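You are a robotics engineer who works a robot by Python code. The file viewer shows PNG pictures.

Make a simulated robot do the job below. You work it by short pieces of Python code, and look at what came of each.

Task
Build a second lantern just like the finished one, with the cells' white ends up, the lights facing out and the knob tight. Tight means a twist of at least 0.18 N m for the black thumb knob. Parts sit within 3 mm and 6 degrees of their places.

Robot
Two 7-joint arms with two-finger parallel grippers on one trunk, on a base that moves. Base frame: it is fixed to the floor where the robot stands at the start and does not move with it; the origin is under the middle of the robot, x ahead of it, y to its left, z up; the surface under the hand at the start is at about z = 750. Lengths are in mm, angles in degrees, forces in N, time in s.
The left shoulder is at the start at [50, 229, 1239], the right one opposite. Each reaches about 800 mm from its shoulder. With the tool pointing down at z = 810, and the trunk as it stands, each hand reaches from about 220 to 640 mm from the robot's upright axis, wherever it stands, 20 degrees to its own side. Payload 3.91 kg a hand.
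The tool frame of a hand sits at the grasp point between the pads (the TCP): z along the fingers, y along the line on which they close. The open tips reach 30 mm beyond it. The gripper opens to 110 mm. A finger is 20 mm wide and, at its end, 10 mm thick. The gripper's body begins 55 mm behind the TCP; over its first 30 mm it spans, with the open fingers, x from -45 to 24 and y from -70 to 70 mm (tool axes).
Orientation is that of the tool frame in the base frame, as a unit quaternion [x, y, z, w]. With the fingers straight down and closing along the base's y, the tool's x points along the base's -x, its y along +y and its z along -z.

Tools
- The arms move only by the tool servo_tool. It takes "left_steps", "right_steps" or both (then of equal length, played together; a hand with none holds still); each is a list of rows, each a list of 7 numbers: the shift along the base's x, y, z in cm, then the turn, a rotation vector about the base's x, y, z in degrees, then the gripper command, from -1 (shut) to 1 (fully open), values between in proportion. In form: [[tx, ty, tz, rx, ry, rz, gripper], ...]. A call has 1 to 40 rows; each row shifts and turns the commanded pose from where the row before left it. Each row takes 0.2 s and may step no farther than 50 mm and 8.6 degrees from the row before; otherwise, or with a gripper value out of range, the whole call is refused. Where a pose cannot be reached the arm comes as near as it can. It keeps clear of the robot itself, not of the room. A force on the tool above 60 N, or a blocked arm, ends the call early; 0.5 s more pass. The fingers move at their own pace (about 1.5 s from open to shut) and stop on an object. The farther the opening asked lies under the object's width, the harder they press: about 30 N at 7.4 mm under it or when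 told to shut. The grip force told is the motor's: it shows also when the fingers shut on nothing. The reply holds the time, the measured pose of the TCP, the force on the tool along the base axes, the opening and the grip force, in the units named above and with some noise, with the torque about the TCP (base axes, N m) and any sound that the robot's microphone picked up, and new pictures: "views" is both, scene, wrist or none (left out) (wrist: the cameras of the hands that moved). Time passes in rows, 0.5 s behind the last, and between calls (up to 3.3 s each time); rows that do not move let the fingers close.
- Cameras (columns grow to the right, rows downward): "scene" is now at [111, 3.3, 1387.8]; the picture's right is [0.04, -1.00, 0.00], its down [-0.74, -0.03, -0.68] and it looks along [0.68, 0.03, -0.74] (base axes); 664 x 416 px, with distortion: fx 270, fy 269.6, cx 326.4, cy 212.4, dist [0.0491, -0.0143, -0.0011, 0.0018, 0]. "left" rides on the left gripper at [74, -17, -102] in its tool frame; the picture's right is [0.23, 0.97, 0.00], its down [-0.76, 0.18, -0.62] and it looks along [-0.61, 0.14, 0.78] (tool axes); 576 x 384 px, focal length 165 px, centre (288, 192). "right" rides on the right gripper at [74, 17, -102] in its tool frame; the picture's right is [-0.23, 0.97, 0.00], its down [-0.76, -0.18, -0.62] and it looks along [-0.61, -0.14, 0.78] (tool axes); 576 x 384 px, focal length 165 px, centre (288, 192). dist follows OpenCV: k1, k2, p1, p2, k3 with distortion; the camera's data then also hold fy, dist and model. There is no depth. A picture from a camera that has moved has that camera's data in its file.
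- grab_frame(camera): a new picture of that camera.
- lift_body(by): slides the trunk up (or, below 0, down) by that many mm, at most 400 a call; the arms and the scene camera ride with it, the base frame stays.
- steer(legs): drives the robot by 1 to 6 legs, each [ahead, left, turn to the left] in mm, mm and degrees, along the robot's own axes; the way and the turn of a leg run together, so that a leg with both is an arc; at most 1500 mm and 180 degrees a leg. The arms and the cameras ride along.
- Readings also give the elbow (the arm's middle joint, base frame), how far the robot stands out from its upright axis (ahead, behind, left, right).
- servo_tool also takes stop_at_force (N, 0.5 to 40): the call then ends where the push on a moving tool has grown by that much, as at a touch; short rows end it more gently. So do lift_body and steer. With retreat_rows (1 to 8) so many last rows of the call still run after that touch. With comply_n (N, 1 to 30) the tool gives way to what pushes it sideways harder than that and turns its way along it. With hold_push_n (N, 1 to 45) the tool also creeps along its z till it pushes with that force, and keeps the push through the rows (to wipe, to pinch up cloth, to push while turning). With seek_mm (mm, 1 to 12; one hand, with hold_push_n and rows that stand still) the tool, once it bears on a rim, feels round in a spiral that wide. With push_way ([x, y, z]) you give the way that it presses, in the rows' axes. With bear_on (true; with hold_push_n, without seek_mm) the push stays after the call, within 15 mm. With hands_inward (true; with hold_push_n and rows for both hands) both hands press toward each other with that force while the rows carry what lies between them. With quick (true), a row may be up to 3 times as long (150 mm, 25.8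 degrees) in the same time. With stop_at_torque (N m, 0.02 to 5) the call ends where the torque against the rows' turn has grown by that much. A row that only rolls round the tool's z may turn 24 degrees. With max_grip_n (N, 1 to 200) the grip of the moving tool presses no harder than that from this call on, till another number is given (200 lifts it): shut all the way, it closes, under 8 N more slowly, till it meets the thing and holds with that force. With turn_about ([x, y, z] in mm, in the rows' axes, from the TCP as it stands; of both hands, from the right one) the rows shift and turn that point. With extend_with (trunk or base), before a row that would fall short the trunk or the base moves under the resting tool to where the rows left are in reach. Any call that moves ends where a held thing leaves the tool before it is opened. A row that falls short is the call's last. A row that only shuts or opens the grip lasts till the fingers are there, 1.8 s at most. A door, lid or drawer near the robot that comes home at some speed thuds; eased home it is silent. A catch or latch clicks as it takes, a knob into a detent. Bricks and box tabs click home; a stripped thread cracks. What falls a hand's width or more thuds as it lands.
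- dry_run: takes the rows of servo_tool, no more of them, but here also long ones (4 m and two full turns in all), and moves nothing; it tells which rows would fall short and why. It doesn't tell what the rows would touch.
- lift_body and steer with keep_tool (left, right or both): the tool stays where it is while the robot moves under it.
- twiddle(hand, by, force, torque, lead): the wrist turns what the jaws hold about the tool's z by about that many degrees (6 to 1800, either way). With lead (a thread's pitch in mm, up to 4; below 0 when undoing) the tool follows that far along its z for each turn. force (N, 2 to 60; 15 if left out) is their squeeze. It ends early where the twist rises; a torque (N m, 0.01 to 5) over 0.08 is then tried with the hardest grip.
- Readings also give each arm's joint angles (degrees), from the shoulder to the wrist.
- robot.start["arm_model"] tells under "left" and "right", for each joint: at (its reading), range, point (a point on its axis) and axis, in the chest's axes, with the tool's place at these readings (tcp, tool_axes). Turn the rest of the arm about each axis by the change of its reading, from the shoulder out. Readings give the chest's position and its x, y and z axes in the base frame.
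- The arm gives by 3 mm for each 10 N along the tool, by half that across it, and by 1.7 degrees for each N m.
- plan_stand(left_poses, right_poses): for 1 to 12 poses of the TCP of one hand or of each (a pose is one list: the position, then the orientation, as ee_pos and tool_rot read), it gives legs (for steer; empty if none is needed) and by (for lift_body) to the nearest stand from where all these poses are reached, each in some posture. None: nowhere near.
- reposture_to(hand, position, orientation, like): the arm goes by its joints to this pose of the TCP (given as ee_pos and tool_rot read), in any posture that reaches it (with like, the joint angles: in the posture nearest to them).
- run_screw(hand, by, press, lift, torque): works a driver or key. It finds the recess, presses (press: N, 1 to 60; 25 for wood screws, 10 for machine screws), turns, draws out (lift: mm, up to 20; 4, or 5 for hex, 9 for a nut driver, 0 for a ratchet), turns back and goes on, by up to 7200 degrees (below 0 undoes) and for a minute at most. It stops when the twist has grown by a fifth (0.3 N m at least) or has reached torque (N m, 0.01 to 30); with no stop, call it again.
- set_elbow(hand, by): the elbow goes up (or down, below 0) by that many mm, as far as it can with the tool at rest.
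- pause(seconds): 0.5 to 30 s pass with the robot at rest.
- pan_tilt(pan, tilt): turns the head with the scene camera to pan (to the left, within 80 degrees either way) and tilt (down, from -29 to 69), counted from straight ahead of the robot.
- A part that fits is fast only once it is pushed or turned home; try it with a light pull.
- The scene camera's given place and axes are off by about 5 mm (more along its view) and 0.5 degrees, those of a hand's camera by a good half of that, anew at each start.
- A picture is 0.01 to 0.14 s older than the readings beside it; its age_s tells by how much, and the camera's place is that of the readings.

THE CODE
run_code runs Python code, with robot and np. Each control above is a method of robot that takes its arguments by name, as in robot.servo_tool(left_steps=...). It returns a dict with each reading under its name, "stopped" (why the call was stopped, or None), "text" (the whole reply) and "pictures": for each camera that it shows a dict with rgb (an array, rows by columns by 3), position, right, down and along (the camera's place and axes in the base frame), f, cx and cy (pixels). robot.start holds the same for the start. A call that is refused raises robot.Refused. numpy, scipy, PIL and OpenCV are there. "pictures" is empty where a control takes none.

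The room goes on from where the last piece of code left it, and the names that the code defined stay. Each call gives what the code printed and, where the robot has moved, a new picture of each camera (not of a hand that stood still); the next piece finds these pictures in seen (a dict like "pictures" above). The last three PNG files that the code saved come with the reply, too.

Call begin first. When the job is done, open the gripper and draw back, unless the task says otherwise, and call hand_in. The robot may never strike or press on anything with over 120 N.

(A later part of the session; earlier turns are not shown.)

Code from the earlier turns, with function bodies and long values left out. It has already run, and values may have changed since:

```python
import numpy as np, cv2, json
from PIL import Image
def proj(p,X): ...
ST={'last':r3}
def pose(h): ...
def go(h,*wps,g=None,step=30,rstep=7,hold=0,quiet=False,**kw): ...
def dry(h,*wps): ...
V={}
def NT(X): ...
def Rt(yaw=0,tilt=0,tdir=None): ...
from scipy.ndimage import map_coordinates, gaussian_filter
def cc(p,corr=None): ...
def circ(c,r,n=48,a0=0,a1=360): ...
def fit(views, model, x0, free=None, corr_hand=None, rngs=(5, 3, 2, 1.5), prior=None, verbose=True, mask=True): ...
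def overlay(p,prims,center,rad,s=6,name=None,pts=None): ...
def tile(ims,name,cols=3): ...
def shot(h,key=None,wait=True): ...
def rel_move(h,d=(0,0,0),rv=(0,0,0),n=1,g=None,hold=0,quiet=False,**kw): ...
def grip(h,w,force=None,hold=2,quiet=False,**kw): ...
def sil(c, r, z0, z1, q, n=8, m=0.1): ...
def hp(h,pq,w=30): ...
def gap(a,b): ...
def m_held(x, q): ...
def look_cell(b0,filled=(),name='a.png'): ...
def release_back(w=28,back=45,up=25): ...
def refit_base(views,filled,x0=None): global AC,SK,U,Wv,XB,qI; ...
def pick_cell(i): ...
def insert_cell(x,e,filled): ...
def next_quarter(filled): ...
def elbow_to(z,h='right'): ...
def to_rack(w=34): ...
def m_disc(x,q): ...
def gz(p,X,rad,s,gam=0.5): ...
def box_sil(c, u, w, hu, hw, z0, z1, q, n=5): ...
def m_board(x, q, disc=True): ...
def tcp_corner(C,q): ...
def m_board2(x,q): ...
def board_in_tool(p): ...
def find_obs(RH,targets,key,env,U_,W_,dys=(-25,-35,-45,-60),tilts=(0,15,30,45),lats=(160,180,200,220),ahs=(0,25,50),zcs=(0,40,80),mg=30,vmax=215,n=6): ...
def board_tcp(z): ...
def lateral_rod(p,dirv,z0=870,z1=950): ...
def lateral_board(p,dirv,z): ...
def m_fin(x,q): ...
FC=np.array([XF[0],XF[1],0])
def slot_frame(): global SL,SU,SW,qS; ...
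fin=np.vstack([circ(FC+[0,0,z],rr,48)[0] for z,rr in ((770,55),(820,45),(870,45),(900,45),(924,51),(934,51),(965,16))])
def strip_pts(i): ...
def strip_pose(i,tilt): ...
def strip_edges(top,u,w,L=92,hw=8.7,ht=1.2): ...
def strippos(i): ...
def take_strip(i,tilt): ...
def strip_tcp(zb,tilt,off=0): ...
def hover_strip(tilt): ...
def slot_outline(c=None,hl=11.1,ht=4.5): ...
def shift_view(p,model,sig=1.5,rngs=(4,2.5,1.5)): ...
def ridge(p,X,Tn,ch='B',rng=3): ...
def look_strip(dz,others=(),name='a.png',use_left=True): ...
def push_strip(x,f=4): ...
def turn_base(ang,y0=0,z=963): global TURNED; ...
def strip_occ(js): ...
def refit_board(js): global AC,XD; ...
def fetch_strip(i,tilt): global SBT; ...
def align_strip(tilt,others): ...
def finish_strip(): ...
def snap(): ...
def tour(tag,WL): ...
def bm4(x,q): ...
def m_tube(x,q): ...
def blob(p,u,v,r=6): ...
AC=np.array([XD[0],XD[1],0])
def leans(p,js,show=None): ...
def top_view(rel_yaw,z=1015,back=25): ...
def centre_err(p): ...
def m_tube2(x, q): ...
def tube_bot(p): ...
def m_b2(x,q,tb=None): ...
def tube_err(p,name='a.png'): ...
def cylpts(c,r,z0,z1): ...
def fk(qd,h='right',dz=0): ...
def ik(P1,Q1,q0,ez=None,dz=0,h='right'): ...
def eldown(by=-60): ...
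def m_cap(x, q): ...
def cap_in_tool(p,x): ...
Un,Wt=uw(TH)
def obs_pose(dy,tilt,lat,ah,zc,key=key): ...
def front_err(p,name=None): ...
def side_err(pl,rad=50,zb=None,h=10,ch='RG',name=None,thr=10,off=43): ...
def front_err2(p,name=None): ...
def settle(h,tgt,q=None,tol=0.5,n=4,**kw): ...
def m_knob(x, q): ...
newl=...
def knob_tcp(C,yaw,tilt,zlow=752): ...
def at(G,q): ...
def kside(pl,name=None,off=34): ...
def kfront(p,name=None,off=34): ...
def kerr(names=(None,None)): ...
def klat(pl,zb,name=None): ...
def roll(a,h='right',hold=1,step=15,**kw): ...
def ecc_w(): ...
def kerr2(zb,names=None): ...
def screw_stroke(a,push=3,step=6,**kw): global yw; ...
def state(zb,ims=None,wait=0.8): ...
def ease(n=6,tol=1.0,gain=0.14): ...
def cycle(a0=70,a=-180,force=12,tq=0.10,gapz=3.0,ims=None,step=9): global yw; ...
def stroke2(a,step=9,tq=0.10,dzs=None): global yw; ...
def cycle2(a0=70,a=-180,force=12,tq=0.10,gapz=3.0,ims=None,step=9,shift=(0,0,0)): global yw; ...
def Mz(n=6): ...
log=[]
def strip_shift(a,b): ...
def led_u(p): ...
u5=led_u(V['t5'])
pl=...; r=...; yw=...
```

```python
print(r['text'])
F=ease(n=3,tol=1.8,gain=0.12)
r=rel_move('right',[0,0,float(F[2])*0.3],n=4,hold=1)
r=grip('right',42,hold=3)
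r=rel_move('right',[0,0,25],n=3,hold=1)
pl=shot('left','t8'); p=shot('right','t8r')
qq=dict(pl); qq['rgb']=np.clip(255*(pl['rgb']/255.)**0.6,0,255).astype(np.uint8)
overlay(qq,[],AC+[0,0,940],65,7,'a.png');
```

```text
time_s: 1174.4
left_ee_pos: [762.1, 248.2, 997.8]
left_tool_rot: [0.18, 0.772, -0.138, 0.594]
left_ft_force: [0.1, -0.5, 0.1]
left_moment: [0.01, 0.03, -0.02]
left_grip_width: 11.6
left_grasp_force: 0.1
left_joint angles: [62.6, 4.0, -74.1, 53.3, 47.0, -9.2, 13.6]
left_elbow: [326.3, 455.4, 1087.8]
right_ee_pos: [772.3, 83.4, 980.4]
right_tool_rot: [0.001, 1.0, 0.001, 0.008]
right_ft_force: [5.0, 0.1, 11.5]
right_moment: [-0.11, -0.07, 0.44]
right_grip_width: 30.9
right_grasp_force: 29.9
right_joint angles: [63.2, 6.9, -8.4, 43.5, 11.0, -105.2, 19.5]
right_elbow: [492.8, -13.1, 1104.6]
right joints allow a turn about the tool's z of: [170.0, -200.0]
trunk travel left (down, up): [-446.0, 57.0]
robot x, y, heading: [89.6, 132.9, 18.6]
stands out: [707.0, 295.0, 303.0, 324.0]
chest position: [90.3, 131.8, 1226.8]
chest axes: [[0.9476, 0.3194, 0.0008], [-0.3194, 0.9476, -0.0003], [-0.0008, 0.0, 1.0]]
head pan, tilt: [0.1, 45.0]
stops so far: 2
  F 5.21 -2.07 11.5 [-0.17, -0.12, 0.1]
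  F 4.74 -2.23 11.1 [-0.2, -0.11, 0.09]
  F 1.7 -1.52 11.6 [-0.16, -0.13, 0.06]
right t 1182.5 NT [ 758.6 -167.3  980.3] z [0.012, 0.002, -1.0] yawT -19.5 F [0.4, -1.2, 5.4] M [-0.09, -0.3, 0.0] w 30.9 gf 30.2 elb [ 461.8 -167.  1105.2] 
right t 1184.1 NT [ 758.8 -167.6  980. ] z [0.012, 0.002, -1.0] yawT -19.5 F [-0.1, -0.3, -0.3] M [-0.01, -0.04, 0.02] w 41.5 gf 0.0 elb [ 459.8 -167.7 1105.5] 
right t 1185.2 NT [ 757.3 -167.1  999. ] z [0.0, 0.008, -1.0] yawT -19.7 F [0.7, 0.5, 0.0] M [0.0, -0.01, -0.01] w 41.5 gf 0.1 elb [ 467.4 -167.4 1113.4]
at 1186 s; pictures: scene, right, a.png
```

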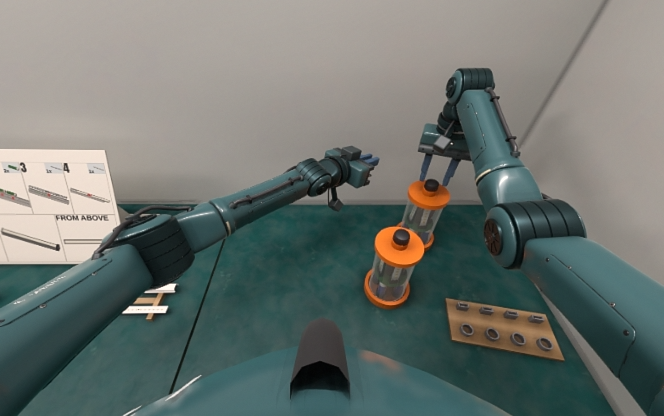

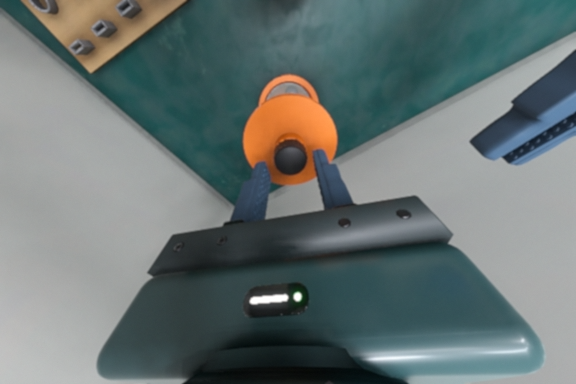

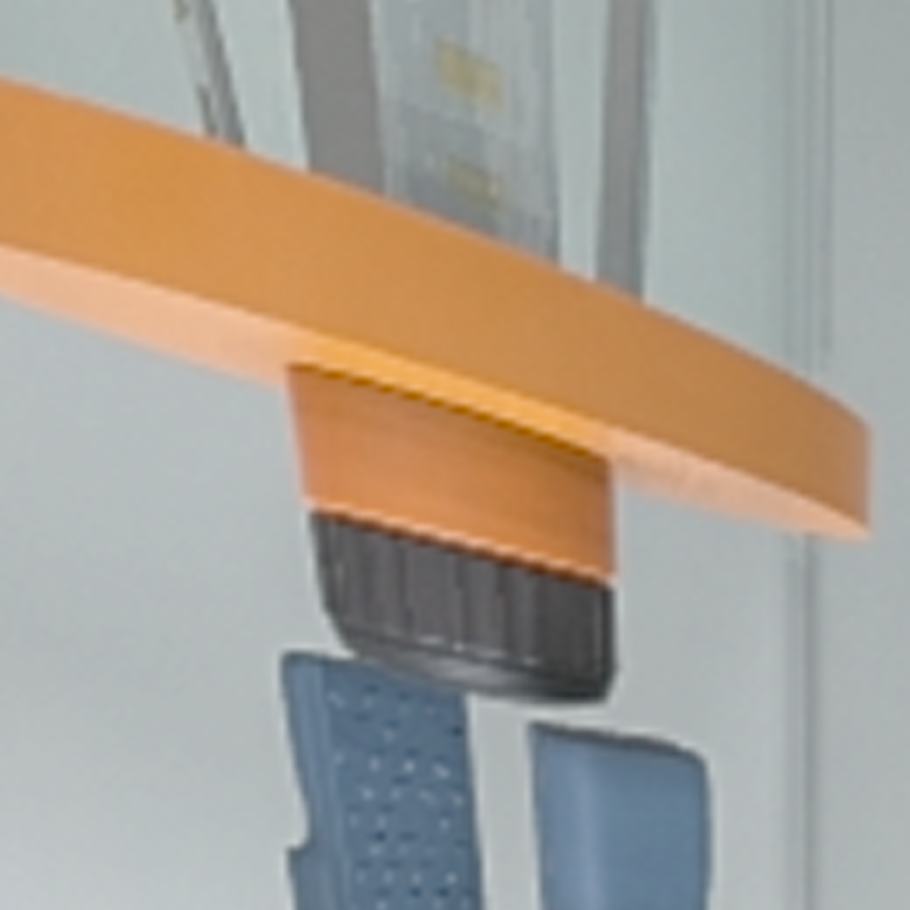

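```python
yw=-19.7
r=roll(20,step=8); yw+=20
p=shot('right'); 
def cap_xy(p):
    def mc(x,q):
        X,Tn=circ([x[0],x[1],934],x[2],90); uv=proj(q,X)
        return [(X,Tn,'R',1,20,(abs(uv[:,0]-290)>32)&(uv[:,1]<158)&(uv[:,1]>112))]
    return fit([p],mc,np.r_[AC[:2],50.5],rngs=(4,3,2,1.5),verbose=False,mask=False)
c=cap_xy(p); e=np.r_[c[:2]-p['tp'][:2],0]; print(c,e@Un,e@Wt)
r=rel_move('right',Wt*(e@Wt-0.5)+[0,0,983.6-pose('right')[0][2]],n=4,hold=1,stop_at_force=3)
r=grip('right',0,force=8,hold=5)
F=ease(n=3,tol=1.0,gain=0.1)
r=grip('right',0,force=200,hold=3)
F=ease(n=3,tol=1.0,gain=0.1)
V['v0']=shot('left'); Q0=pose('right')[1]
r=rel_move('right',rv=[0,0,-8],n=16,stop_at_torque=0.22); print(r['text'][-420:])
V['v1']=shot('left'); print('led shift',led_u(V['v1'])-led_u(V['v0']), np.degrees((pose('right')[1]*Q0.inv()).as_rotvec()))
tile([overlay(V[k],[],AC+[0,0,935],75,4) for k in ('v0','v1')],'a.png',2)
```

```text
right t 1187.3 NT [ 757.4 -165.7  999.9] z [-0.003, 0.008, -1.0] yawT 0.5 F [0.2, -0.4, 0.1] M [0.0, 0.01, 0.03] w 41.5 gf 0.1 elb [ 463.2 -170.2 1117.5] 
[768.61  84.2   50.34] -2.0418579523661817 0.47766806361690667
right t 1188.9 NT [ 757.8 -167.   983.3] z [-0.001, 0.008, -1.0] yawT 0.3 F [0.6, 0.0, 0.4] M [-0.03, 0.04, 0.01] w 41.5 gf 0.1 elb [ 462.8 -171.4 1109.4] 
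right t 1191.1 NT [ 757.1 -166.3  983.5] z [-0.001, 0.006, -1.0] yawT 0.3 F [0.4, 0.4, 0.4] M [0.01, -0.02, -0.01] w 30.6 gf 8.2 elb [ 462.2 -174.2 1109.2] 
  F 0.09 -0.66 0.1 [-0.01, 0.03, -0.01]
right t 1193.0 NT [ 757.1 -166.3  983.5] z [-0.001, 0.006, -1.0] yawT 0.3 F [0.6, 0.2, -0.9] M [0.05, 0.0, 0.0] w 30.3 gf 28.8 elb [ 462.2 -174.2 1109.2] 
  F 0.13 -0.25 0.4 [-0.02, -0.04, 0.0]
right t 1195.5 NT [ 757.1 -166.3  983.5] z [0.001, 0.004, -1.0] yawT 0.2 F [-0.2, 0.0, -0.3] M [0.02, 0.0, -0.03] w 30.3 gf 28.4 elb [ 462.8 -173.6 1109.4] STOP stopped in row 3 (right hand): the torque grew by the amount asked; the commanded pose is now the measured one
s z of: [180.0, -180.0]
trunk travel left (down, up): [-446.0, 57.0]
robot x, y, heading: [89.6, 132.9, 18.6]
stands out: [707.0, 295.0, 303.0, 321.0]
chest position: [89.7, 132.2, 1226.0]
chest axes: [[0.9476, 0.3195, 0.0], [-0.3195, 0.9476, 0.0], [0.0, 0.0, 1.0]]
head pan, tilt: [0.1, 45.0]
stops so far: 2
stopped in row 3 (right hand): the torque grew by the amount asked; the commanded pose is now the measured one
led shift -0.06999999999999318 [-0.09 -0.13 -0.13]
at 1196 s; pictures: scene, right, a.png
```

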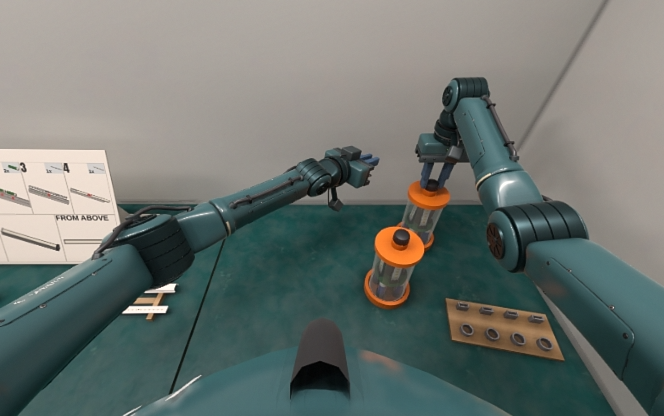

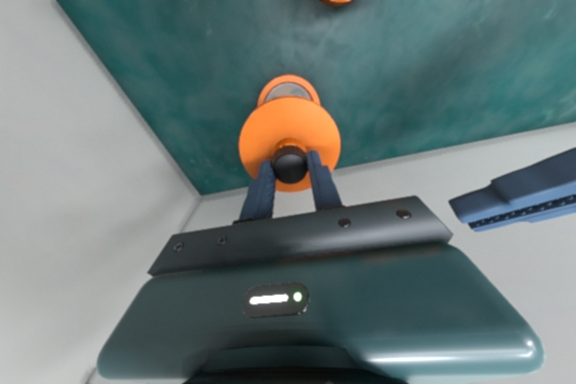

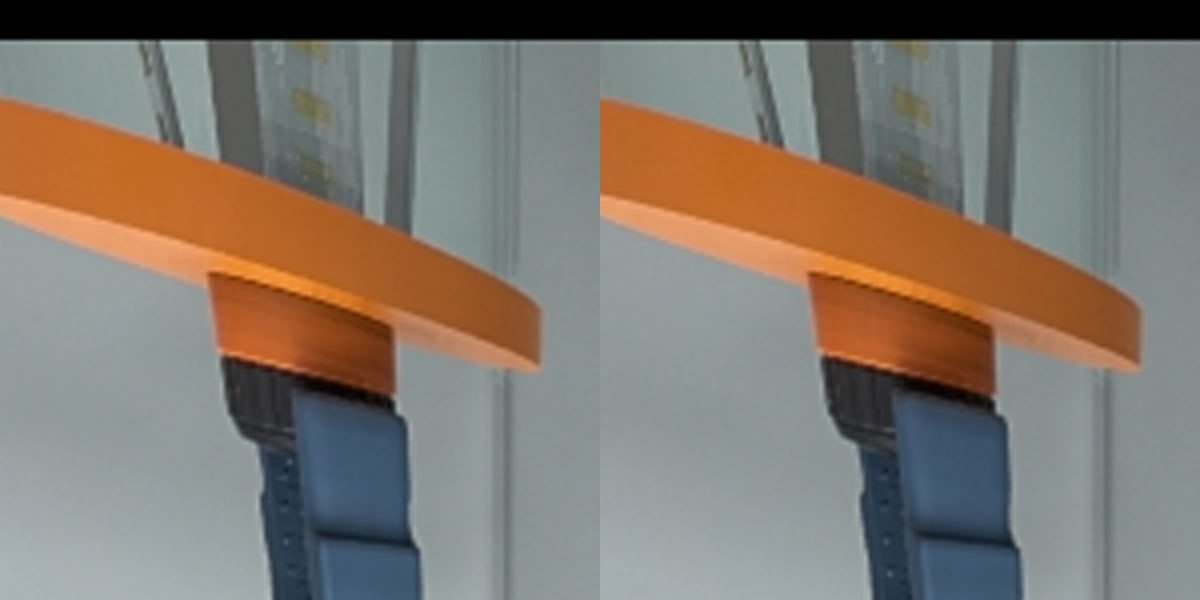

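```python
Q0=pose('right')[1]
r=rel_move('right',rv=[0,0,-3],n=6,stop_at_torque=0.28)
V['v2']=shot('left'); print('led shift',led_u(V['v2'])-led_u(V['v0']), np.degrees((pose('right')[1]*Q0.inv()).as_rotvec()))
print([l for l in r['text'].split('\n') if not l.startswith(('left_','right_','chest','trunk','robot','stands','head'))])
r=grip('right',44,hold=3)
r=rel_move('right',[0,0,50],n=5,hold=1)
pl=shot('left','v3'); p=shot('right','v3r')
overlay(pl,[],AC+[0,0,935],75,6,'a.png');
```

```text
right t 1197.1 NT [ 757.1 -166.3  983.5] z [-0.001, 0.008, -1.0] yawT -0.1 F [0.2, 0.1, 0.2] M [0.02, -0.01, 0.03] w 30.3 gf 28.9 elb [ 462.8 -173.6 1109.4] STOP stopped in row 4 (right hand): the torque grew by the amount asked; the commanded pose is now the measured one
led shift -0.060000000000002274 [ 0.21  0.15 -0.23]
['time_s: 1197.1', "right joints allow a turn about the tool's z of: [180.0, -180.0]", 'stops so far: 2', 'stopped in row 4 (right hand): the torque grew by the amount asked; the commanded pose is now the measured one']
right t 1198.7 NT [ 757.1 -166.3  983.5] z [-0.001, 0.008, -1.0] yawT -0.1 F [-0.4, 0.0, -0.3] M [0.03, -0.03, -0.03] w 44.2 gf 0.0 elb [ 462.8 -173.6 1109.4] 
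right t 1200.1 NT [ 755.4 -165.9 1034.4] z [0.001, 0.006, -1.0] yawT -0.1 F [-0.3, -0.9, 0.2] M [0.01, 0.01, 0.01] w 44.2 gf 0.1 elb [ 472.3 -172.4 1132.7]
at 1201 s; pictures: scene, right, a.png
```

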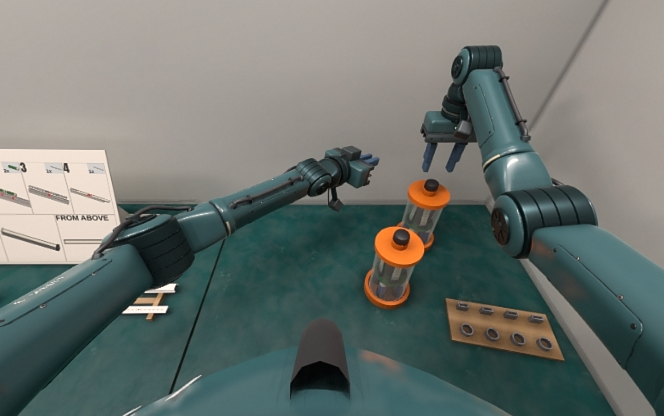

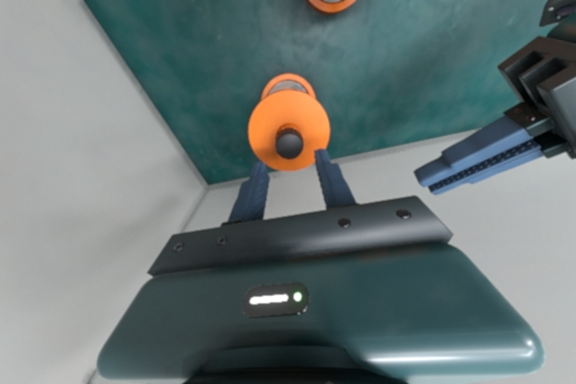

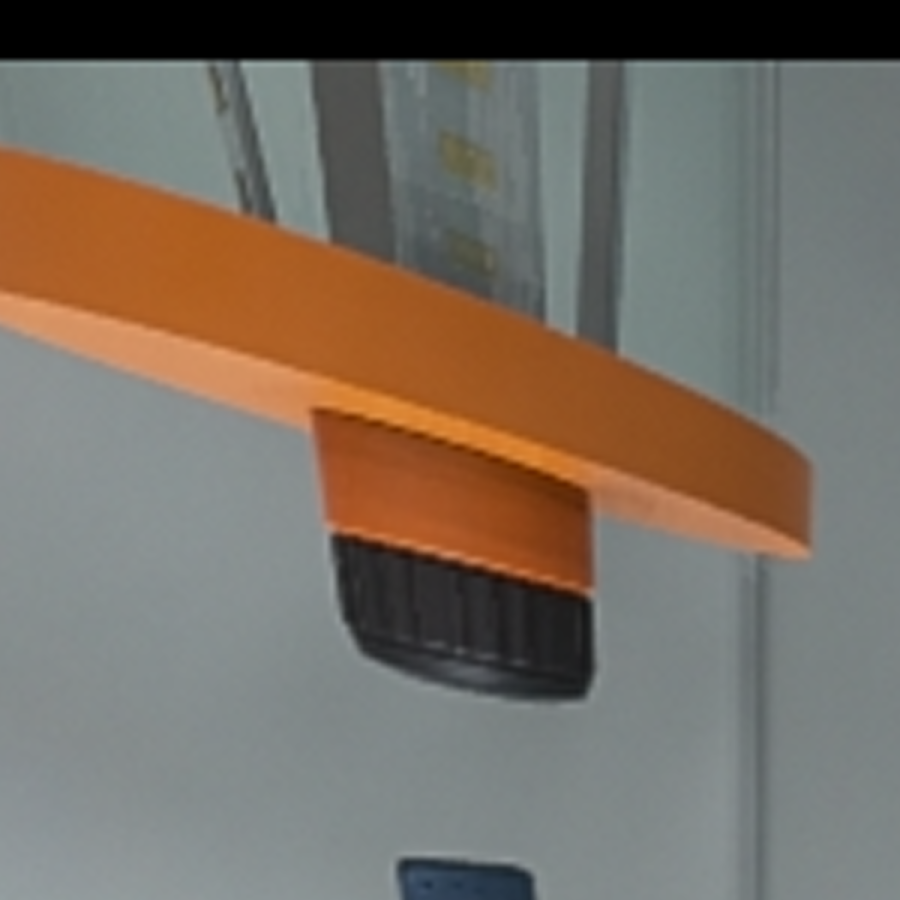

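```python
newl=np.vstack([newl,cylpts(AC,16,950,966)]); env=np.vstack([fin,newl])
RH=hp('right',pose('right'),44)
key2=AC+[0,0,860]
best=find_obs(RH,[AC+[0,0,752],AC+[0,0,968]],key2,env,Un,Wt,dys=(-45,-55,-65),tilts=(45,55,65,75),lats=(210,230,250),ahs=(-60,-40,-20),zcs=(0,20,40,60),mg=40,n=8)
for b in best[:8]:
    P=obs_pose(*b[1:6],key=key2); q_,e_,el=ik(P[0],P[1],np.array(ST['last']['left_joint angles']),h='left'); print(b[1:6],NT(P[0]).round(),round(e_,1),q_.round(),el.round())
```

```text
(1.66, -45, 45, 210, -20, 40, 46, [[147.0, 33.0], [80.0, 264.0]])
(1.64, -45, 45, 210, -20, 60, 55, [[153.0, 15.0], [87.0, 239.0]])
(1.6, -45, 55, 230, -20, 0, 69, [[122.0, 30.0], [94.0, 260.0]])
(1.55, -45, 45, 230, -20, 40, 65, [[142.0, 43.0], [78.0, 257.0]])
(1.53, -45, 45, 230, -20, 60, 72, [[147.0, 26.0], [85.0, 234.0]])
(1.51, -45, 55, 250, -20, 20, 90, [[120.0, 17.0], [95.0, 233.0]])
(1.49, -45, 55, 250, -20, 0, 88, [[118.0, 38.0], [92.0, 252.0]])
(1.45, -45, 45, 250, -20, 40, 84, [[137.0, 51.0], [77.0, 251.0]])
(-45, 45, 210, -20, 40) [838. -31. 880.] 38.0 [ 66. -21. -63.   7.  73. -25. -30.] [ 440.  200. 1120.]
(-45, 45, 210, -20, 60) [838. -31. 900.] 32.1 [ 69. -21. -71.   8.  81. -26. -29.] [ 443.  199. 1129.]
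(-45, 55, 230, -20, 0) [839. -12. 862.] 33.2 [ 64. -18. -83.   8. 117. -16. -54.] [ 438.  213. 1101.]
(-45, 45, 230, -20, 40) [838. -11. 880.] 31.1 [ 67. -19. -71.   7.  84. -26. -33.] [ 444.  208. 1119.]
(-45, 45, 230, -20, 60) [838. -11. 900.] 25.4 [ 70. -19. -86.   8. 100. -27. -32.] [ 447.  207. 1129.]
(-45, 55, 250, -20, 20) [839.   8. 882.] 19.6 [ 65. -16. -71.   8. 106. -20. -55.] [ 445.  221. 1109.]
(-45, 55, 250, -20, 0) [839.   8. 862.] 26.7 [ 63. -16. -65.   8. 101. -19. -57.] [ 441.  222. 1100.]
(-45, 45, 250, -20, 40) [838.   9. 880.] 24.9 [ 68. -17. -82.   8.  98. -26. -37.] [ 448.  216. 1119.]
at 1201 s; pictures: none, as the robot has not moved
```

```python
best=find_obs(RH,[AC+[0,0,752],AC+[0,0,966]],key2,env,Un,Wt,dys=(-35,-45,-55),tilts=(45,55,65),lats=(200,220,240),ahs=(-100,-80,-60),zcs=(0,20,40,60),mg=45,n=0)
ok=[]
for b in best[:40]:
    P=obs_pose(*b[1:6],key=key2); q_,e_,el=ik(P[0],P[1],np.array(ST['last']['left_joint angles']),h='left')
    if e_<0.5 and q_[3]>18: ok.append(b); print(b,NT(P[0]).round(),q_.round(),el.round())
    if len(ok)>4: break
P=obs_pose(*ok[0][1:6],key=key2)
midp=(pose('left')[0]-Un*45+Wt*25,pose('left')[1])
dry('left',midp,P)
```

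```text
(1.53, -35, 55, 240, -60, 20, 67, [[117.0, 13.0], [91.0, 233.0]]) [810.  17. 882.] [ 61.  -7. -76.  30.  53. -19.   9.] [ 447.  268. 1084.]
(1.51, -35, 55, 240, -60, 0, 68, [[115.0, 35.0], [89.0, 252.0]]) [810.  17. 862.] [ 60. -12. -72.  20.  63. -16.  -7.] [ 439.  244. 1081.]
(1.46, -35, 45, 240, -60, 40, 68, [[134.0, 48.0], [74.0, 250.0]]) [809.  18. 880.] [ 64. -14. -69.  18.  61. -30.  -6.] [ 448.  233. 1105.]
(1.45, -35, 45, 240, -60, 60, 73, [[139.0, 32.0], [80.0, 228.0]]) [809.  18. 900.] [ 66. -10. -73.  28.  58. -33.   3.] [ 455.  255. 1106.]
(1.19, -35, 45, 240, -80, 40, 55, [[155.0, 64.0], [104.0, 247.0]]) [789.  18. 880.] [ 63.  -5. -78.  37.  52. -33.  13.] [ 452.  277. 1090.]
every row is in reach
at 1201 s; pictures: scene
```

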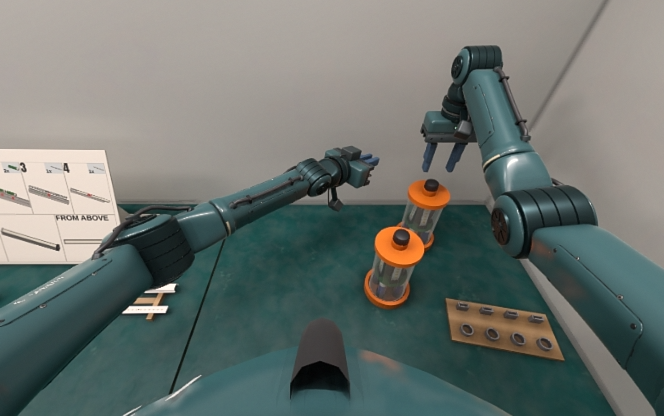

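```python
r=go('left',midp,step=20); r=go('left',P,step=18,rstep=5,hold=2)
pl=shot('left','f0')
def upright(p,C,z0=745,z1=975,w=65,s=4,gam=0.7):
    q=cc(p); v=(C-q['position'])*[1,1,0]; v/=np.linalg.norm(v); l=np.array([v[1],-v[0],0])
    a=np.arange(-w,w,1/s); z=np.arange(z1,z0,-1/s); A,Z=np.meshgrid(a,z)
    X=C*[1,1,0]+A.reshape(-1,1)*l+Z.reshape(-1,1)*np.array([0,0,1.]); uv=proj(q,X).astype(np.float32)
    im=cv2.remap(p['rgb'],uv[:,0].reshape(A.shape),uv[:,1].reshape(A.shape),cv2.INTER_CUBIC)
    return np.clip(255*(im/255.)**gam,0,255).astype(np.uint8)
Image.fromarray(upright(pl,AC,s=4)).save('a.png')
```

```text
left t 1202.2 NT [757.4  18.5 998. ] z [0.867, -0.426, -0.259] yawT -44.7 F [-0.2, 0.4, -0.1] M [-0.02, 0.0, 0.03] w 11.6 gf 0.0 elb [ 423.1  368.7 1042.8] 
left t 1204.3 NT [809.2  14.8 883.8] z [0.786, -0.232, -0.574] yawT -35.1 F [-1.1, 1.0, 0.8] M [-0.01, 0.02, 0.02] w 11.6 gf 0.0 elb [ 442.9  270.6 1076.6]
at 1205 s; pictures: scene, left, a.png
```

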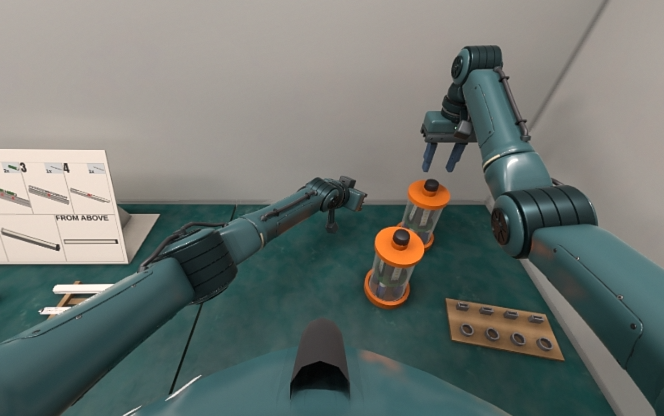

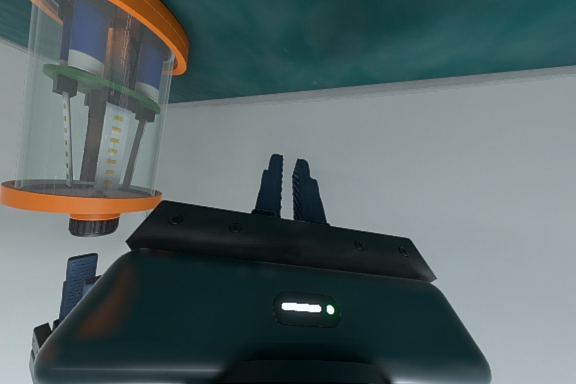

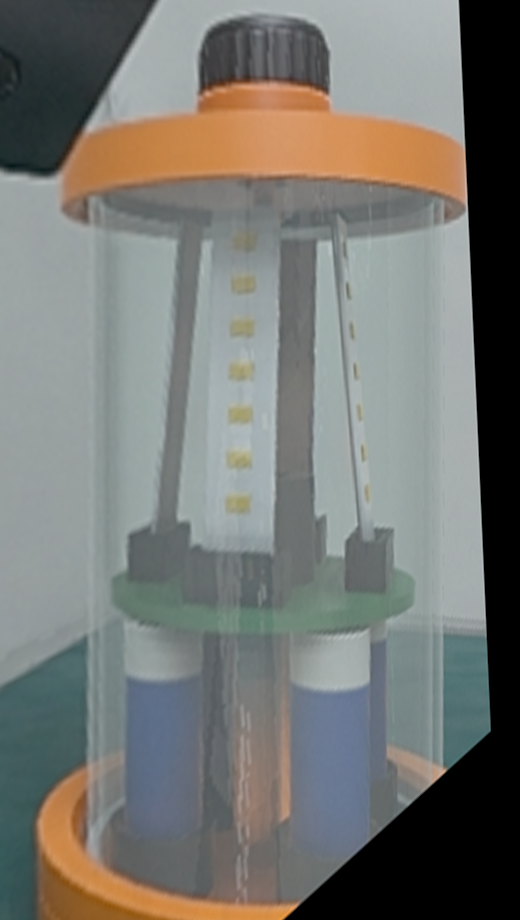

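```python
ks=['cl0','cl2','cl4','kl1','t0','t2','t3','v3']
ims=[]
for k in ks:
    im=upright(V[k],AC,z0=880,z1=945,w=55,s=4); cv2.putText(im,k,(5,20),0,0.7,(255,0,0),2)
    for xx in (-27,0,27): cv2.line(im,(int((55+xx)*4),0),(int((55+xx)*4),260),(255,0,255),1)
    ims.append(im)
tile(ims,'a.png',3)
```

```text
at 1205 s; pictures: a.png
```

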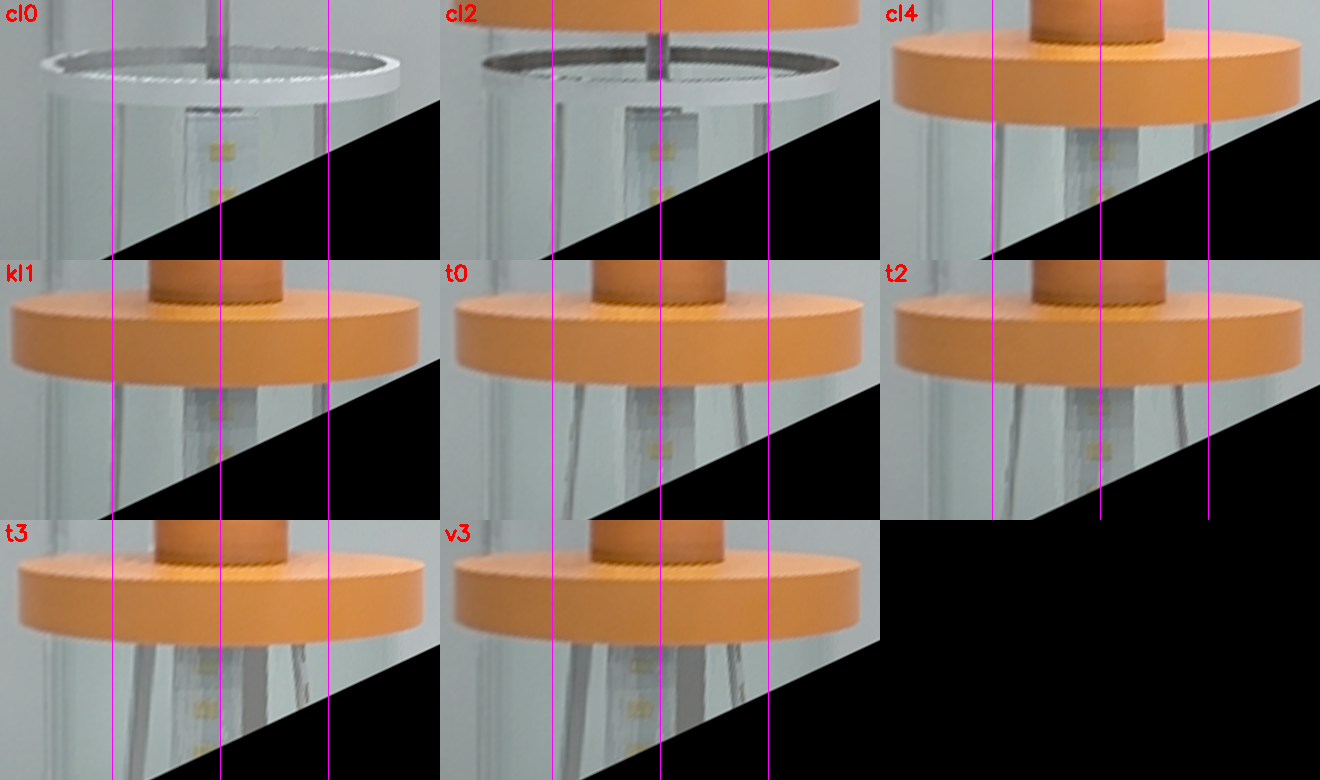

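```python
FC3=np.array([FC[0],FC[1],0.])
c=[]
for k,v in V.items():
    try:
        q=cc(v); X=np.array([FC3+[0,0,835],FC3+[0,0,920]]); uv=proj(q,X)
        if ((X-q['position'])@q['along']).min()>30 and uv[:,0].min()>30 and uv[:,0].max()<545 and uv[:,1].min()>5 and uv[:,1].max()<215 and q['position'][2]<960: c.append((round(np.linalg.norm(uv[0]-uv[1])),k))
    except Exception as ex: pass
c.sort(reverse=True); print(c[:8])
ims=[upright(V[k],FC3,z0=800,z1=970,w=55,s=4) for _,k in c[:2]]+[upright(V['f0'],AC,z0=800,z1=970,w=55,s=4)]
tile(ims,'a.png',3)
```

```text
[(56, 'J3'), (49, 'Y1'), (34, 'E3'), (33, 'J2'), (32, 'Y2'), (31, 'Y0'), (30, 'Y3')]
at 1205 s; pictures: a.png
```

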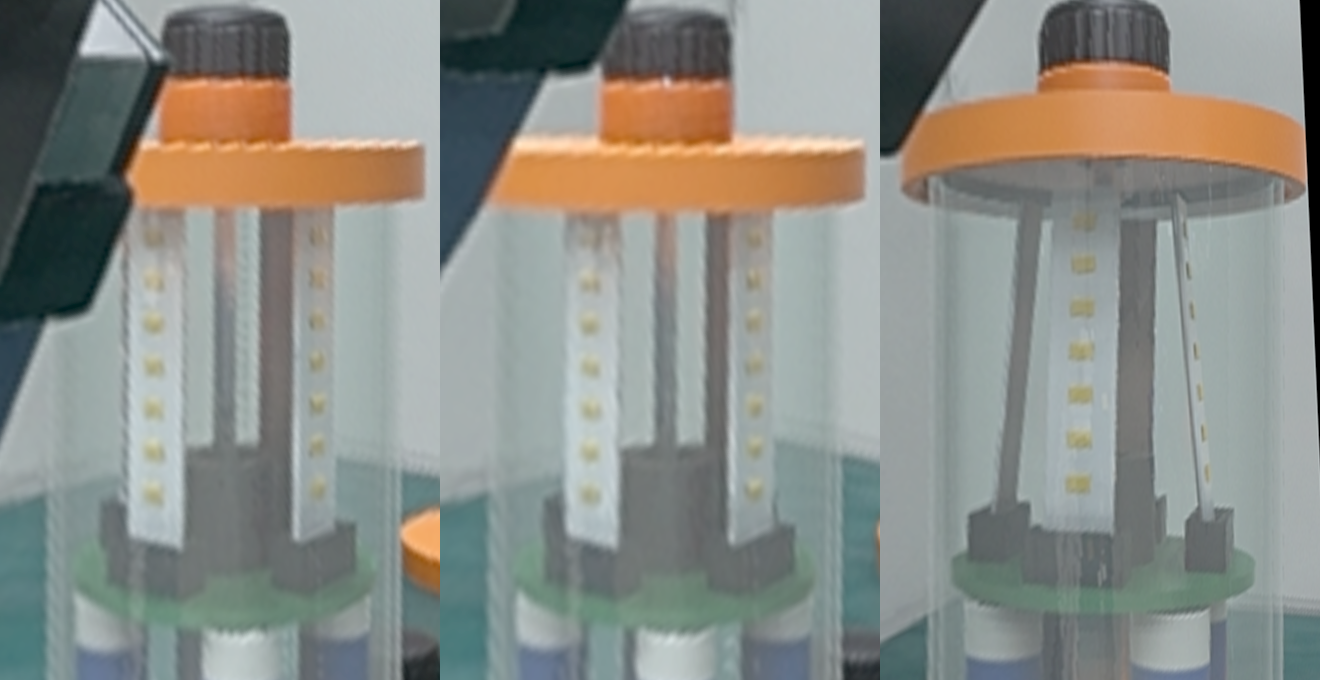

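```python
RHall=np.vstack([hp('right',(AC+[0,0,z],Rt(y,0)),42)[::2] for z in (983,1000) for y in range(-180,181,30)]+[cylpts(AC,51,925,1000)])
key3=AC+[0,0,940]
best=find_obs(RHall,[AC+[0,0,840]+Un*30,AC+[0,0,840]-Un*30,AC+[0,0,975]],key3,env,Un,Wt,dys=(-35,-45,-55),tilts=(45,55,65),lats=(210,230),ahs=(-80,-60,-45),zcs=(-10,0,10),mg=35,n=0,vmax=190)
ok=[]
for b in best[:60]:
    P=obs_pose(*b[1:6],key=key3); q_,e_,el=ik(P[0],P[1],np.array(ST['last']['left_joint angles']),h='left')
    if e_<0.5 and q_[3]>22: ok.append(b); print(b,NT(P[0]).round(),q_.round(),el.round())
    if len(ok)>7: break
```

```text
(1.56, -35, 45, 230, -60, -10, 61, [[157.0, 113.0], [78.0, 71.0], [84.0, 229.0]]) [809.   8. 910.] [ 65. -12. -66.  27.  52. -35.   2.] [ 452.  245. 1107.]
(1.54, -35, 45, 230, -60, 0, 54, [[159.0, 105.0], [81.0, 60.0], [87.0, 218.0]]) [809.   8. 920.] [ 65. -10. -67.  30.  51. -37.   4.] [ 455.  252. 1108.]
(1.52, -35, 45, 230, -60, 10, 47, [[161.0, 97.0], [85.0, 50.0], [90.0, 207.0]]) [809.   8. 930.] [ 66.  -9. -67.  32.  51. -39.   6.] [ 457.  257. 1110.]
(1.52, -35, 55, 230, -60, -10, 63, [[154.0, 74.0], [63.0, 22.0], [99.0, 195.0]]) [810.   7. 932.] [ 61.  -5. -67.  41.  41. -29.  14.] [ 451.  282. 1086.]
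(1.26, -35, 55, 210, -80, 10, 41, [[187.0, 65.0], [113.0, 13.0], [138.0, 180.0]]) [790. -13. 952.] [ 60.  -4. -66.  50.  33. -36.  22.] [ 449.  286. 1080.]
(1.26, -45, 55, 230, -45, 10, 45, [[188.0, 68.0], [114.0, 23.0], [139.0, 179.0]]) [814. -12. 952.] [ 64.  -9. -61.  32.  64. -30. -17.] [ 455.  262. 1103.]
(1.24, -35, 55, 230, -80, 10, 54, [[176.0, 68.0], [104.0, 19.0], [129.0, 177.0]]) [790.   7. 952.] [ 59.  -0. -65.  54.  34. -37.  21.] [ 448.  306. 1075.]
(1.15, -45, 55, 210, -60, 10, 36, [[209.0, 72.0], [142.0, 28.0], [162.0, 183.0]]) [799. -32. 952.] [ 64.  -9. -65.  37.  59. -30.  -8.] [ 454.  262. 1100.]
at 1205 s; pictures: none, as the robot has not moved
```

```python
OP2=obs_pose(-35,55,228,-58,0,key=key3); print(gap(np.vstack([RHall,env]),hp('left',OP2,12)))
r=go('left',OP2,step=15,hold=2)
pl=shot('left','f1')
im=upright(pl,AC,z0=820,z1=975,w=55,s=7); Image.fromarray(im).save('a.png')
q=cc(pl); v=(AC-q['position'])*[1,1,0]; print(np.degrees(np.arctan2(-v[1],-v[0])),np.linalg.norm(v),q['position'])
```

```text
54.12279162286042
left t 1206.0 NT [810.6   5.5 939. ] z [0.786, -0.232, -0.574] yawT -35.1 F [0.8, 1.3, 0.6] M [0.01, 0.01, 0.01] w 11.6 gf 0.0 elb [ 450.1  283.2 1090.7] 
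123.30152675818474 238.7258893298275 [639.06 283.59 936.69]
at 1207 s; pictures: scene, left, a.png
```

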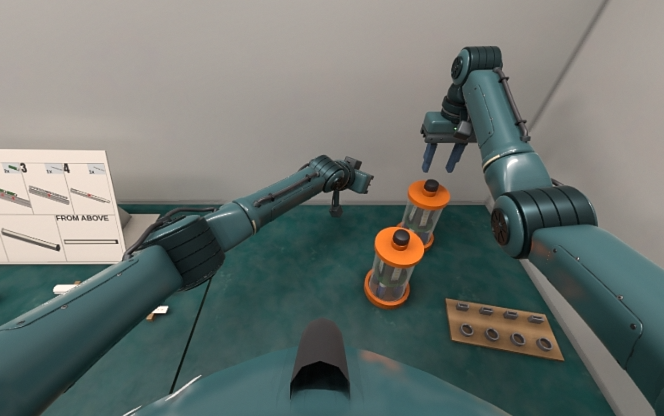

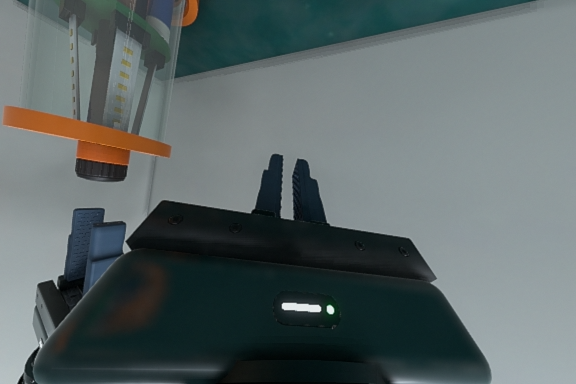

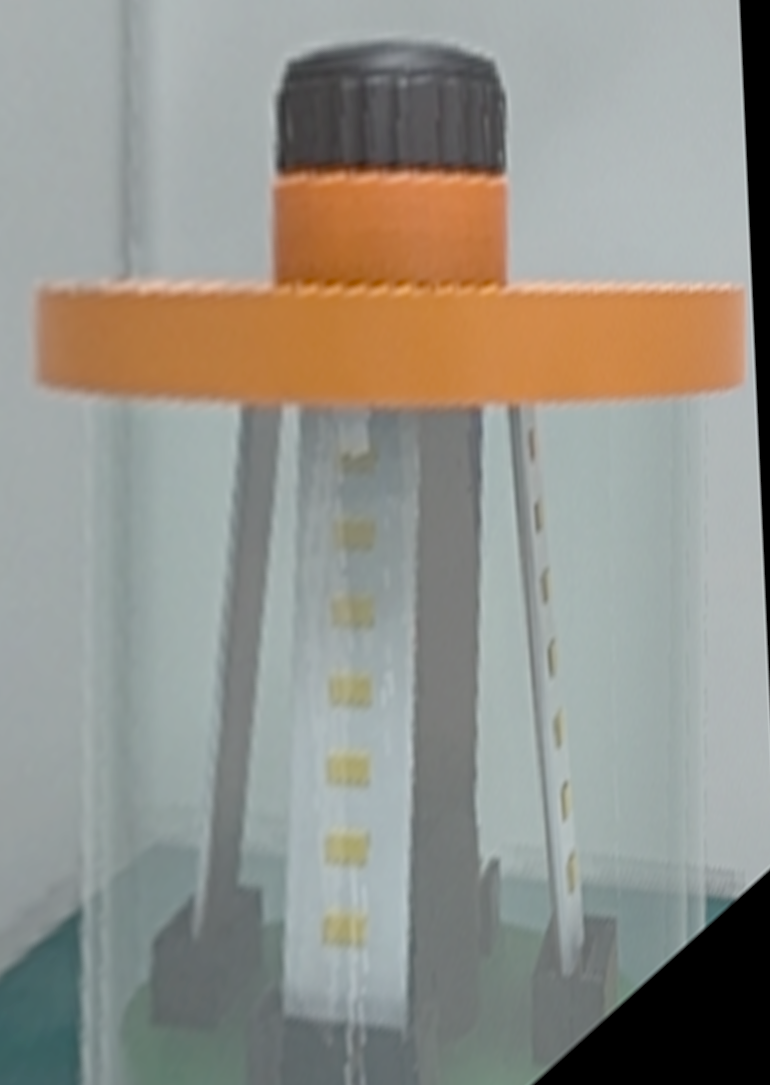

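```python
def mon(pl,ims=None,lab=''):
    s=4; z1=914; z0=848; w=45
    im=upright(pl,AC,z0=z0,z1=z1,w=w,s=s,gam=1.0).astype(float); Y=gaussian_filter(im.mean(2),1.0); gx=np.gradient(Y,axis=1)
    yel=gaussian_filter(np.clip(np.minimum(im[...,0],im[...,1])-im[...,2]-4,0,None),(1,9))
    rows=np.arange(0,im.shape[0],2); zz=z1-rows/s; out={}
    for nm,G,xr in (('j0',gx,(-25,-17)),('j2',-gx,(20,27)),('j3',gx,(9,17)),('j1',yel,(-10,2))):
        x0=np.arange(xr[0],xr[1],0.1); sl=np.arange(-10,10.01,0.1) if nm in('j0','j2') else np.arange(-4,4.01,0.1)
        X=(x0[:,None,None]+sl[None,:,None]*(zz-848)[None,None,:]/84+w)*s
        sc=map_coordinates(G,[np.broadcast_to(rows,X.shape),X],order=1).mean(2); i,j=np.unravel_index(np.argmax(sc),sc.shape)
        out[nm]=(round(float(x0[i]),1),round(float(sl[j]),1))
    if ims is not None:
        v=upright(pl,AC,z0=835,z1=975,w=54,s=4); cv2.putText(v,lab,(5,20),0,0.7,(255,0,0),2); ims.append(v)
    print('   strips (foot x, top offset): j0',out['j0'][0],-out['j0'][1],' j2',out['j2'],' j1',out['j1'],' j3',out['j3'])
    return out
m0=mon(pl)
yw=0.0
r=roll(-60,step=12,quiet=True); yw=-60
r=rel_move('right',[0,0,-50],n=8,hold=1,stop_at_force=3)
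r=grip('right',0,force=6,hold=5); F=ease(n=3,tol=1.0,gain=0.1)
r=grip('right',0,force=200,hold=3); F=ease(n=3,tol=1.0,gain=0.1)
r=rel_move('right',n=1,hold=6,hold_push_n=12)
for k in range(6):
    r=rel_move('right',rv=[0,0,8],n=2,hold=0,quiet=True); yw+=8
    print(round(yw),'M',r['right_moment'],'F',r['right_ft_force'],'w',r['right_grip_width']); m=mon(shot('left'))
    if abs(m['j1'][0]-m0['j1'][0])>2.5 or r['stopped']: break
ims=[]; mon(shot('left'),ims); tile(ims,'a.png',1)
```

```text
strips (foot x, top offset): j0 -21.1 -7.8  j2 (23.5, -7.5)  j1 (-5.6, 1.9)  j3 (12.8, 1.3)
right t 1210.3 NT [ 758.  -165.3  983.6] z [0.003, 0.003, -1.0] yawT -60.1 F [0.4, 0.7, -0.5] M [0.0, 0.03, 0.0] w 44.2 gf 0.1 elb [ 465.3 -152.5 1105.5] 
right t 1212.7 NT [ 757.1 -165.7  983.9] z [-0.002, 0.001, -1.0] yawT -60.2 F [-3.1, -1.4, 0.5] M [-0.01, 0.04, 0.02] w 31.7 gf 5.2 elb [ 462.4 -153.4 1107.5] 
  F -2.59 -0.5 -0.2 [0.01, 0.04, -0.02]
  F -2.5 -1.8 1.0 [0.0, 0.05, -0.02]
  F -3.16 -0.94 0.0 [-0.03, 0.04, 0.01]
right t 1217.5 NT [ 756.7 -165.5  984.6] z [0.003, 0.001, -1.0] yawT -60.2 F [-2.8, -0.9, 0.3] M [-0.02, 0.12, -0.03] w 31.0 gf 28.8 elb [ 465.2 -153.1 1104.2] 
  F -2.56 -0.4 0.4 [-0.04, 0.12, -0.01]
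  F -1.68 -1.23 0.5 [-0.04, 0.11, 0.0]
  F -2.44 -0.97 -0.2 [-0.07, 0.17, -0.04]
right t 1223.1 NT [ 756.7 -165.4  984.5] z [0.007, 0.002, -1.0] yawT -60.2 F [-3.2, -1.6, 13.1] M [-0.18, 0.24, -0.01] w 31.0 gf 28.9 elb [ 465.2 -153.1 1104.2] 
-52 M [-0.09, 0.07, -0.21] F [-1.5, -1.7, 10.9] w 31.0
   strips (foot x, top offset): j0 -21.8 -7.8  j2 (22.5, -7.4)  j1 (-6.4, 2.0)  j3 (12.0, 1.4)
-44 M [-0.03, 0.08, -0.25] F [-2.8, -1.4, 7.1] w 30.7
   strips (foot x, top offset): j0 -22.1 -7.9  j2 (22.3, -7.5)  j1 (-6.6, 1.9)  j3 (11.7, 1.4)
-36 M [-0.04, 0.09, -0.36] F [-1.9, -0.5, 6.8] w 30.3
   strips (foot x, top offset): j0 -22.1 -7.8  j2 (22.3, -7.5)  j1 (-6.6, 1.9)  j3 (11.7, 1.3)
-28 M [-0.1, -0.03, -0.32] F [-0.5, -0.7, 5.7] w 30.3
   strips (foot x, top offset): j0 -22.3 -7.9  j2 (22.1, -7.3)  j1 (-6.7, 2.1)  j3 (11.6, 1.2)
-20 M [0.02, 0.1, -0.48] F [-1.6, -2.2, 7.4] w 30.4
   strips (foot x, top offset): j0 -22.2 -7.9  j2 (22.2, -7.4)  j1 (-6.6, 1.8)  j3 (11.5, 1.4)
-12 M [-0.03, 0.13, -0.46] F [-1.6, 0.0, 7.1] w 30.4
   strips (foot x, top offset): j0 -22.2 -7.9  j2 (22.3, -7.5)  j1 (-6.6, 1.9)  j3 (11.5, 1.5)
   strips (foot x, top offset): j0 -22.2 -7.9  j2 (22.3, -7.5)  j1 (-6.6, 2.2)  j3 (11.6, 1.3)
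at 1231 s; pictures: scene, right, a.png
```

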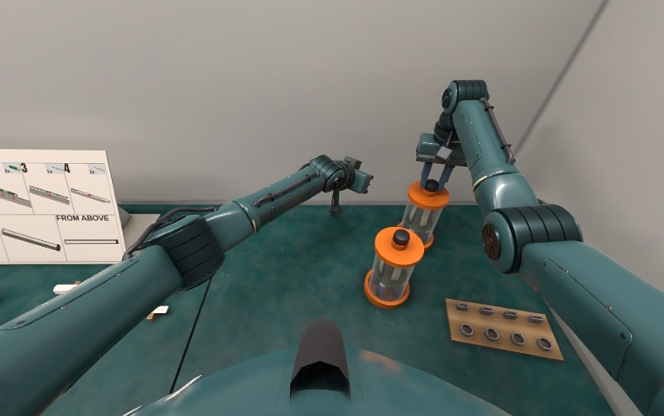

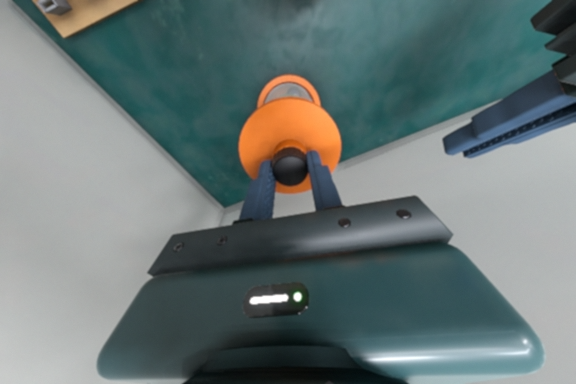

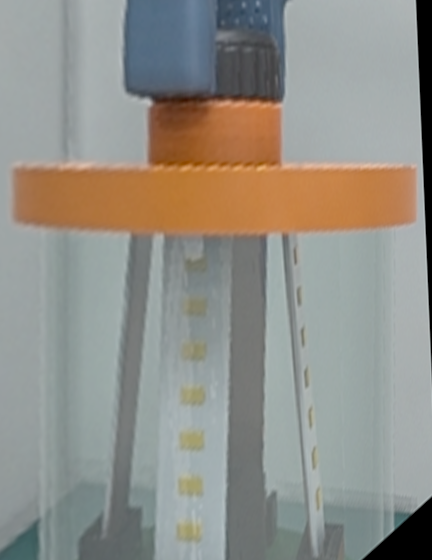

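```python
r=rel_move('right',[0,0,2.0],n=3,hold=1,quiet=True)
r=grip('right',42,hold=3)
r=rel_move('right',[0,0,984.0-pose('right')[0][2]],n=2,hold=1)
r=roll(-90-yw,step=12,quiet=True); yw=-90
def ribs(pl,c=None):
    # unwrap the knob's side facing the left camera
    q=cc(pl); v=(q['position']-AC)*[1,1,0]; a0=np.arctan2(v[1],v[0]); l=np.array([-np.sin(a0),np.cos(a0),0])
    b=fit([pl],lambda x,q:[(X,Tn,'RB',0,15) for X,Tn in sil(AC+l*x[0],x[1],937,945,q,10)],[0,16.7],rngs=(4,2,1.5),mask=False,verbose=False)
    C=AC+l*b[0]; an=a0+np.radians(np.arange(-55,55.1,0.5)); z=np.arange(966,945,-0.15); A,Z=np.meshgrid(an,z)
    X=np.stack([C[0]+15.8*np.cos(A),C[1]+15.8*np.sin(A),Z],-1).reshape(-1,3); uv=proj(q,X).astype(np.float32)
    im=cv2.remap(pl['rgb'],uv[:,0].reshape(A.shape),uv[:,1].reshape(A.shape),cv2.INTER_CUBIC)
    return np.clip(255*(im/255.)**0.5,0,255).astype(np.uint8),b
r=grip('right',0,force=6,hold=5); F=ease(n=4,tol=1.0,gain=0.12)
r=grip('right',0,force=200,hold=3); F=ease(n=3,tol=1.0,gain=0.1)
ims=[]; pl=shot('left'); ims.append(ribs(pl)[0]); mon(pl)
for k in range(5):
    r=rel_move('right',rv=[0,0,4],n=1,hold=0,quiet=True); yw+=4
    print(round(yw),'M',r['right_moment'],'F',r['right_ft_force'],'w',r['right_grip_width']); pl=shot('left'); m=mon(pl); ims.append(ribs(pl)[0])
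Image.fromarray(cv2.resize(np.vstack(ims),None,fx=3,fy=1.2)).save('a.png')
```

```text
right t 1233.7 NT [ 756.7 -165.6  980.5] z [0.006, 0.004, -1.0] yawT -12.3 F [-0.7, 0.1, -0.3] M [0.02, -0.04, 0.0] w 42.3 gf 0.1 elb [ 464.9 -166.4 1105.8] 
right t 1234.6 NT [ 757.3 -167.1  982.2] z [0.002, 0.002, -1.0] yawT -11.9 F [-0.7, -1.6, 0.0] M [-0.01, -0.01, 0.01] w 42.3 gf 0.0 elb [ 462.5 -165.  1110.2] 
right t 1238.7 NT [ 757.  -166.6  981. ] z [0.006, 0.005, -1.0] yawT -90.0 F [-2.5, -1.3, 0.2] M [-0.02, 0.11, 0.01] w 31.9 gf 3.8 elb [ 463.7 -143.7 1102.7] 
  F -2.4 0.07 0.3 [-0.03, 0.04, -0.03]
  F 0.57 0.12 -0.3 [-0.04, 0.03, -0.03]
right t 1242.0 NT [ 756.9 -166.6  981. ] z [0.007, 0.007, -1.0] yawT -90.0 F [0.6, 0.6, 0.2] M [-0.02, -0.01, 0.0] w 30.9 gf 27.9 elb [ 460.8 -147.6 1102.6] 
  F -0.35 0.22 0.2 [-0.01, -0.04, 0.04]
   strips (foot x, top offset): j0 -21.8 -8.0  j2 (22.9, -7.4)  j1 (-5.9, 1.9)  j3 (12.1, 1.2)
-86 M [0.02, 0.02, -0.35] F [0.7, 0.5, 0.1] w 30.9
   strips (foot x, top offset): j0 -21.8 -7.9  j2 (22.9, -7.4)  j1 (-5.9, 1.8)  j3 (12.0, 1.3)
-82 M [-0.02, 0.05, -0.26] F [1.1, -1.6, 0.5] w 30.7
   strips (foot x, top offset): j0 -21.8 -7.9  j2 (22.9, -7.4)  j1 (-5.9, 1.9)  j3 (12.0, 1.3)
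-78 M [-0.02, 0.0, -0.28] F [1.9, -2.0, 0.1] w 30.7
   strips (foot x, top offset): j0 -21.8 -7.8  j2 (22.9, -7.5)  j1 (-5.9, 1.8)  j3 (12.0, 1.2)
-74 M [-0.03, 0.0, -0.31] F [0.5, -1.0, 2.1] w 30.2
   strips (foot x, top offset): j0 -21.8 -7.8  j2 (22.9, -7.5)  j1 (-5.9, 1.8)  j3 (12.0, 1.3)
-70 M [-0.03, 0.04, -0.36] F [-0.8, 0.2, 3.0] w 30.2
   strips (foot x, top offset): j0 -21.8 -7.9  j2 (22.9, -7.4)  j1 (-5.9, 1.9)  j3 (12.0, 1.3)
at 1249 s; pictures: scene, right, a.png
```

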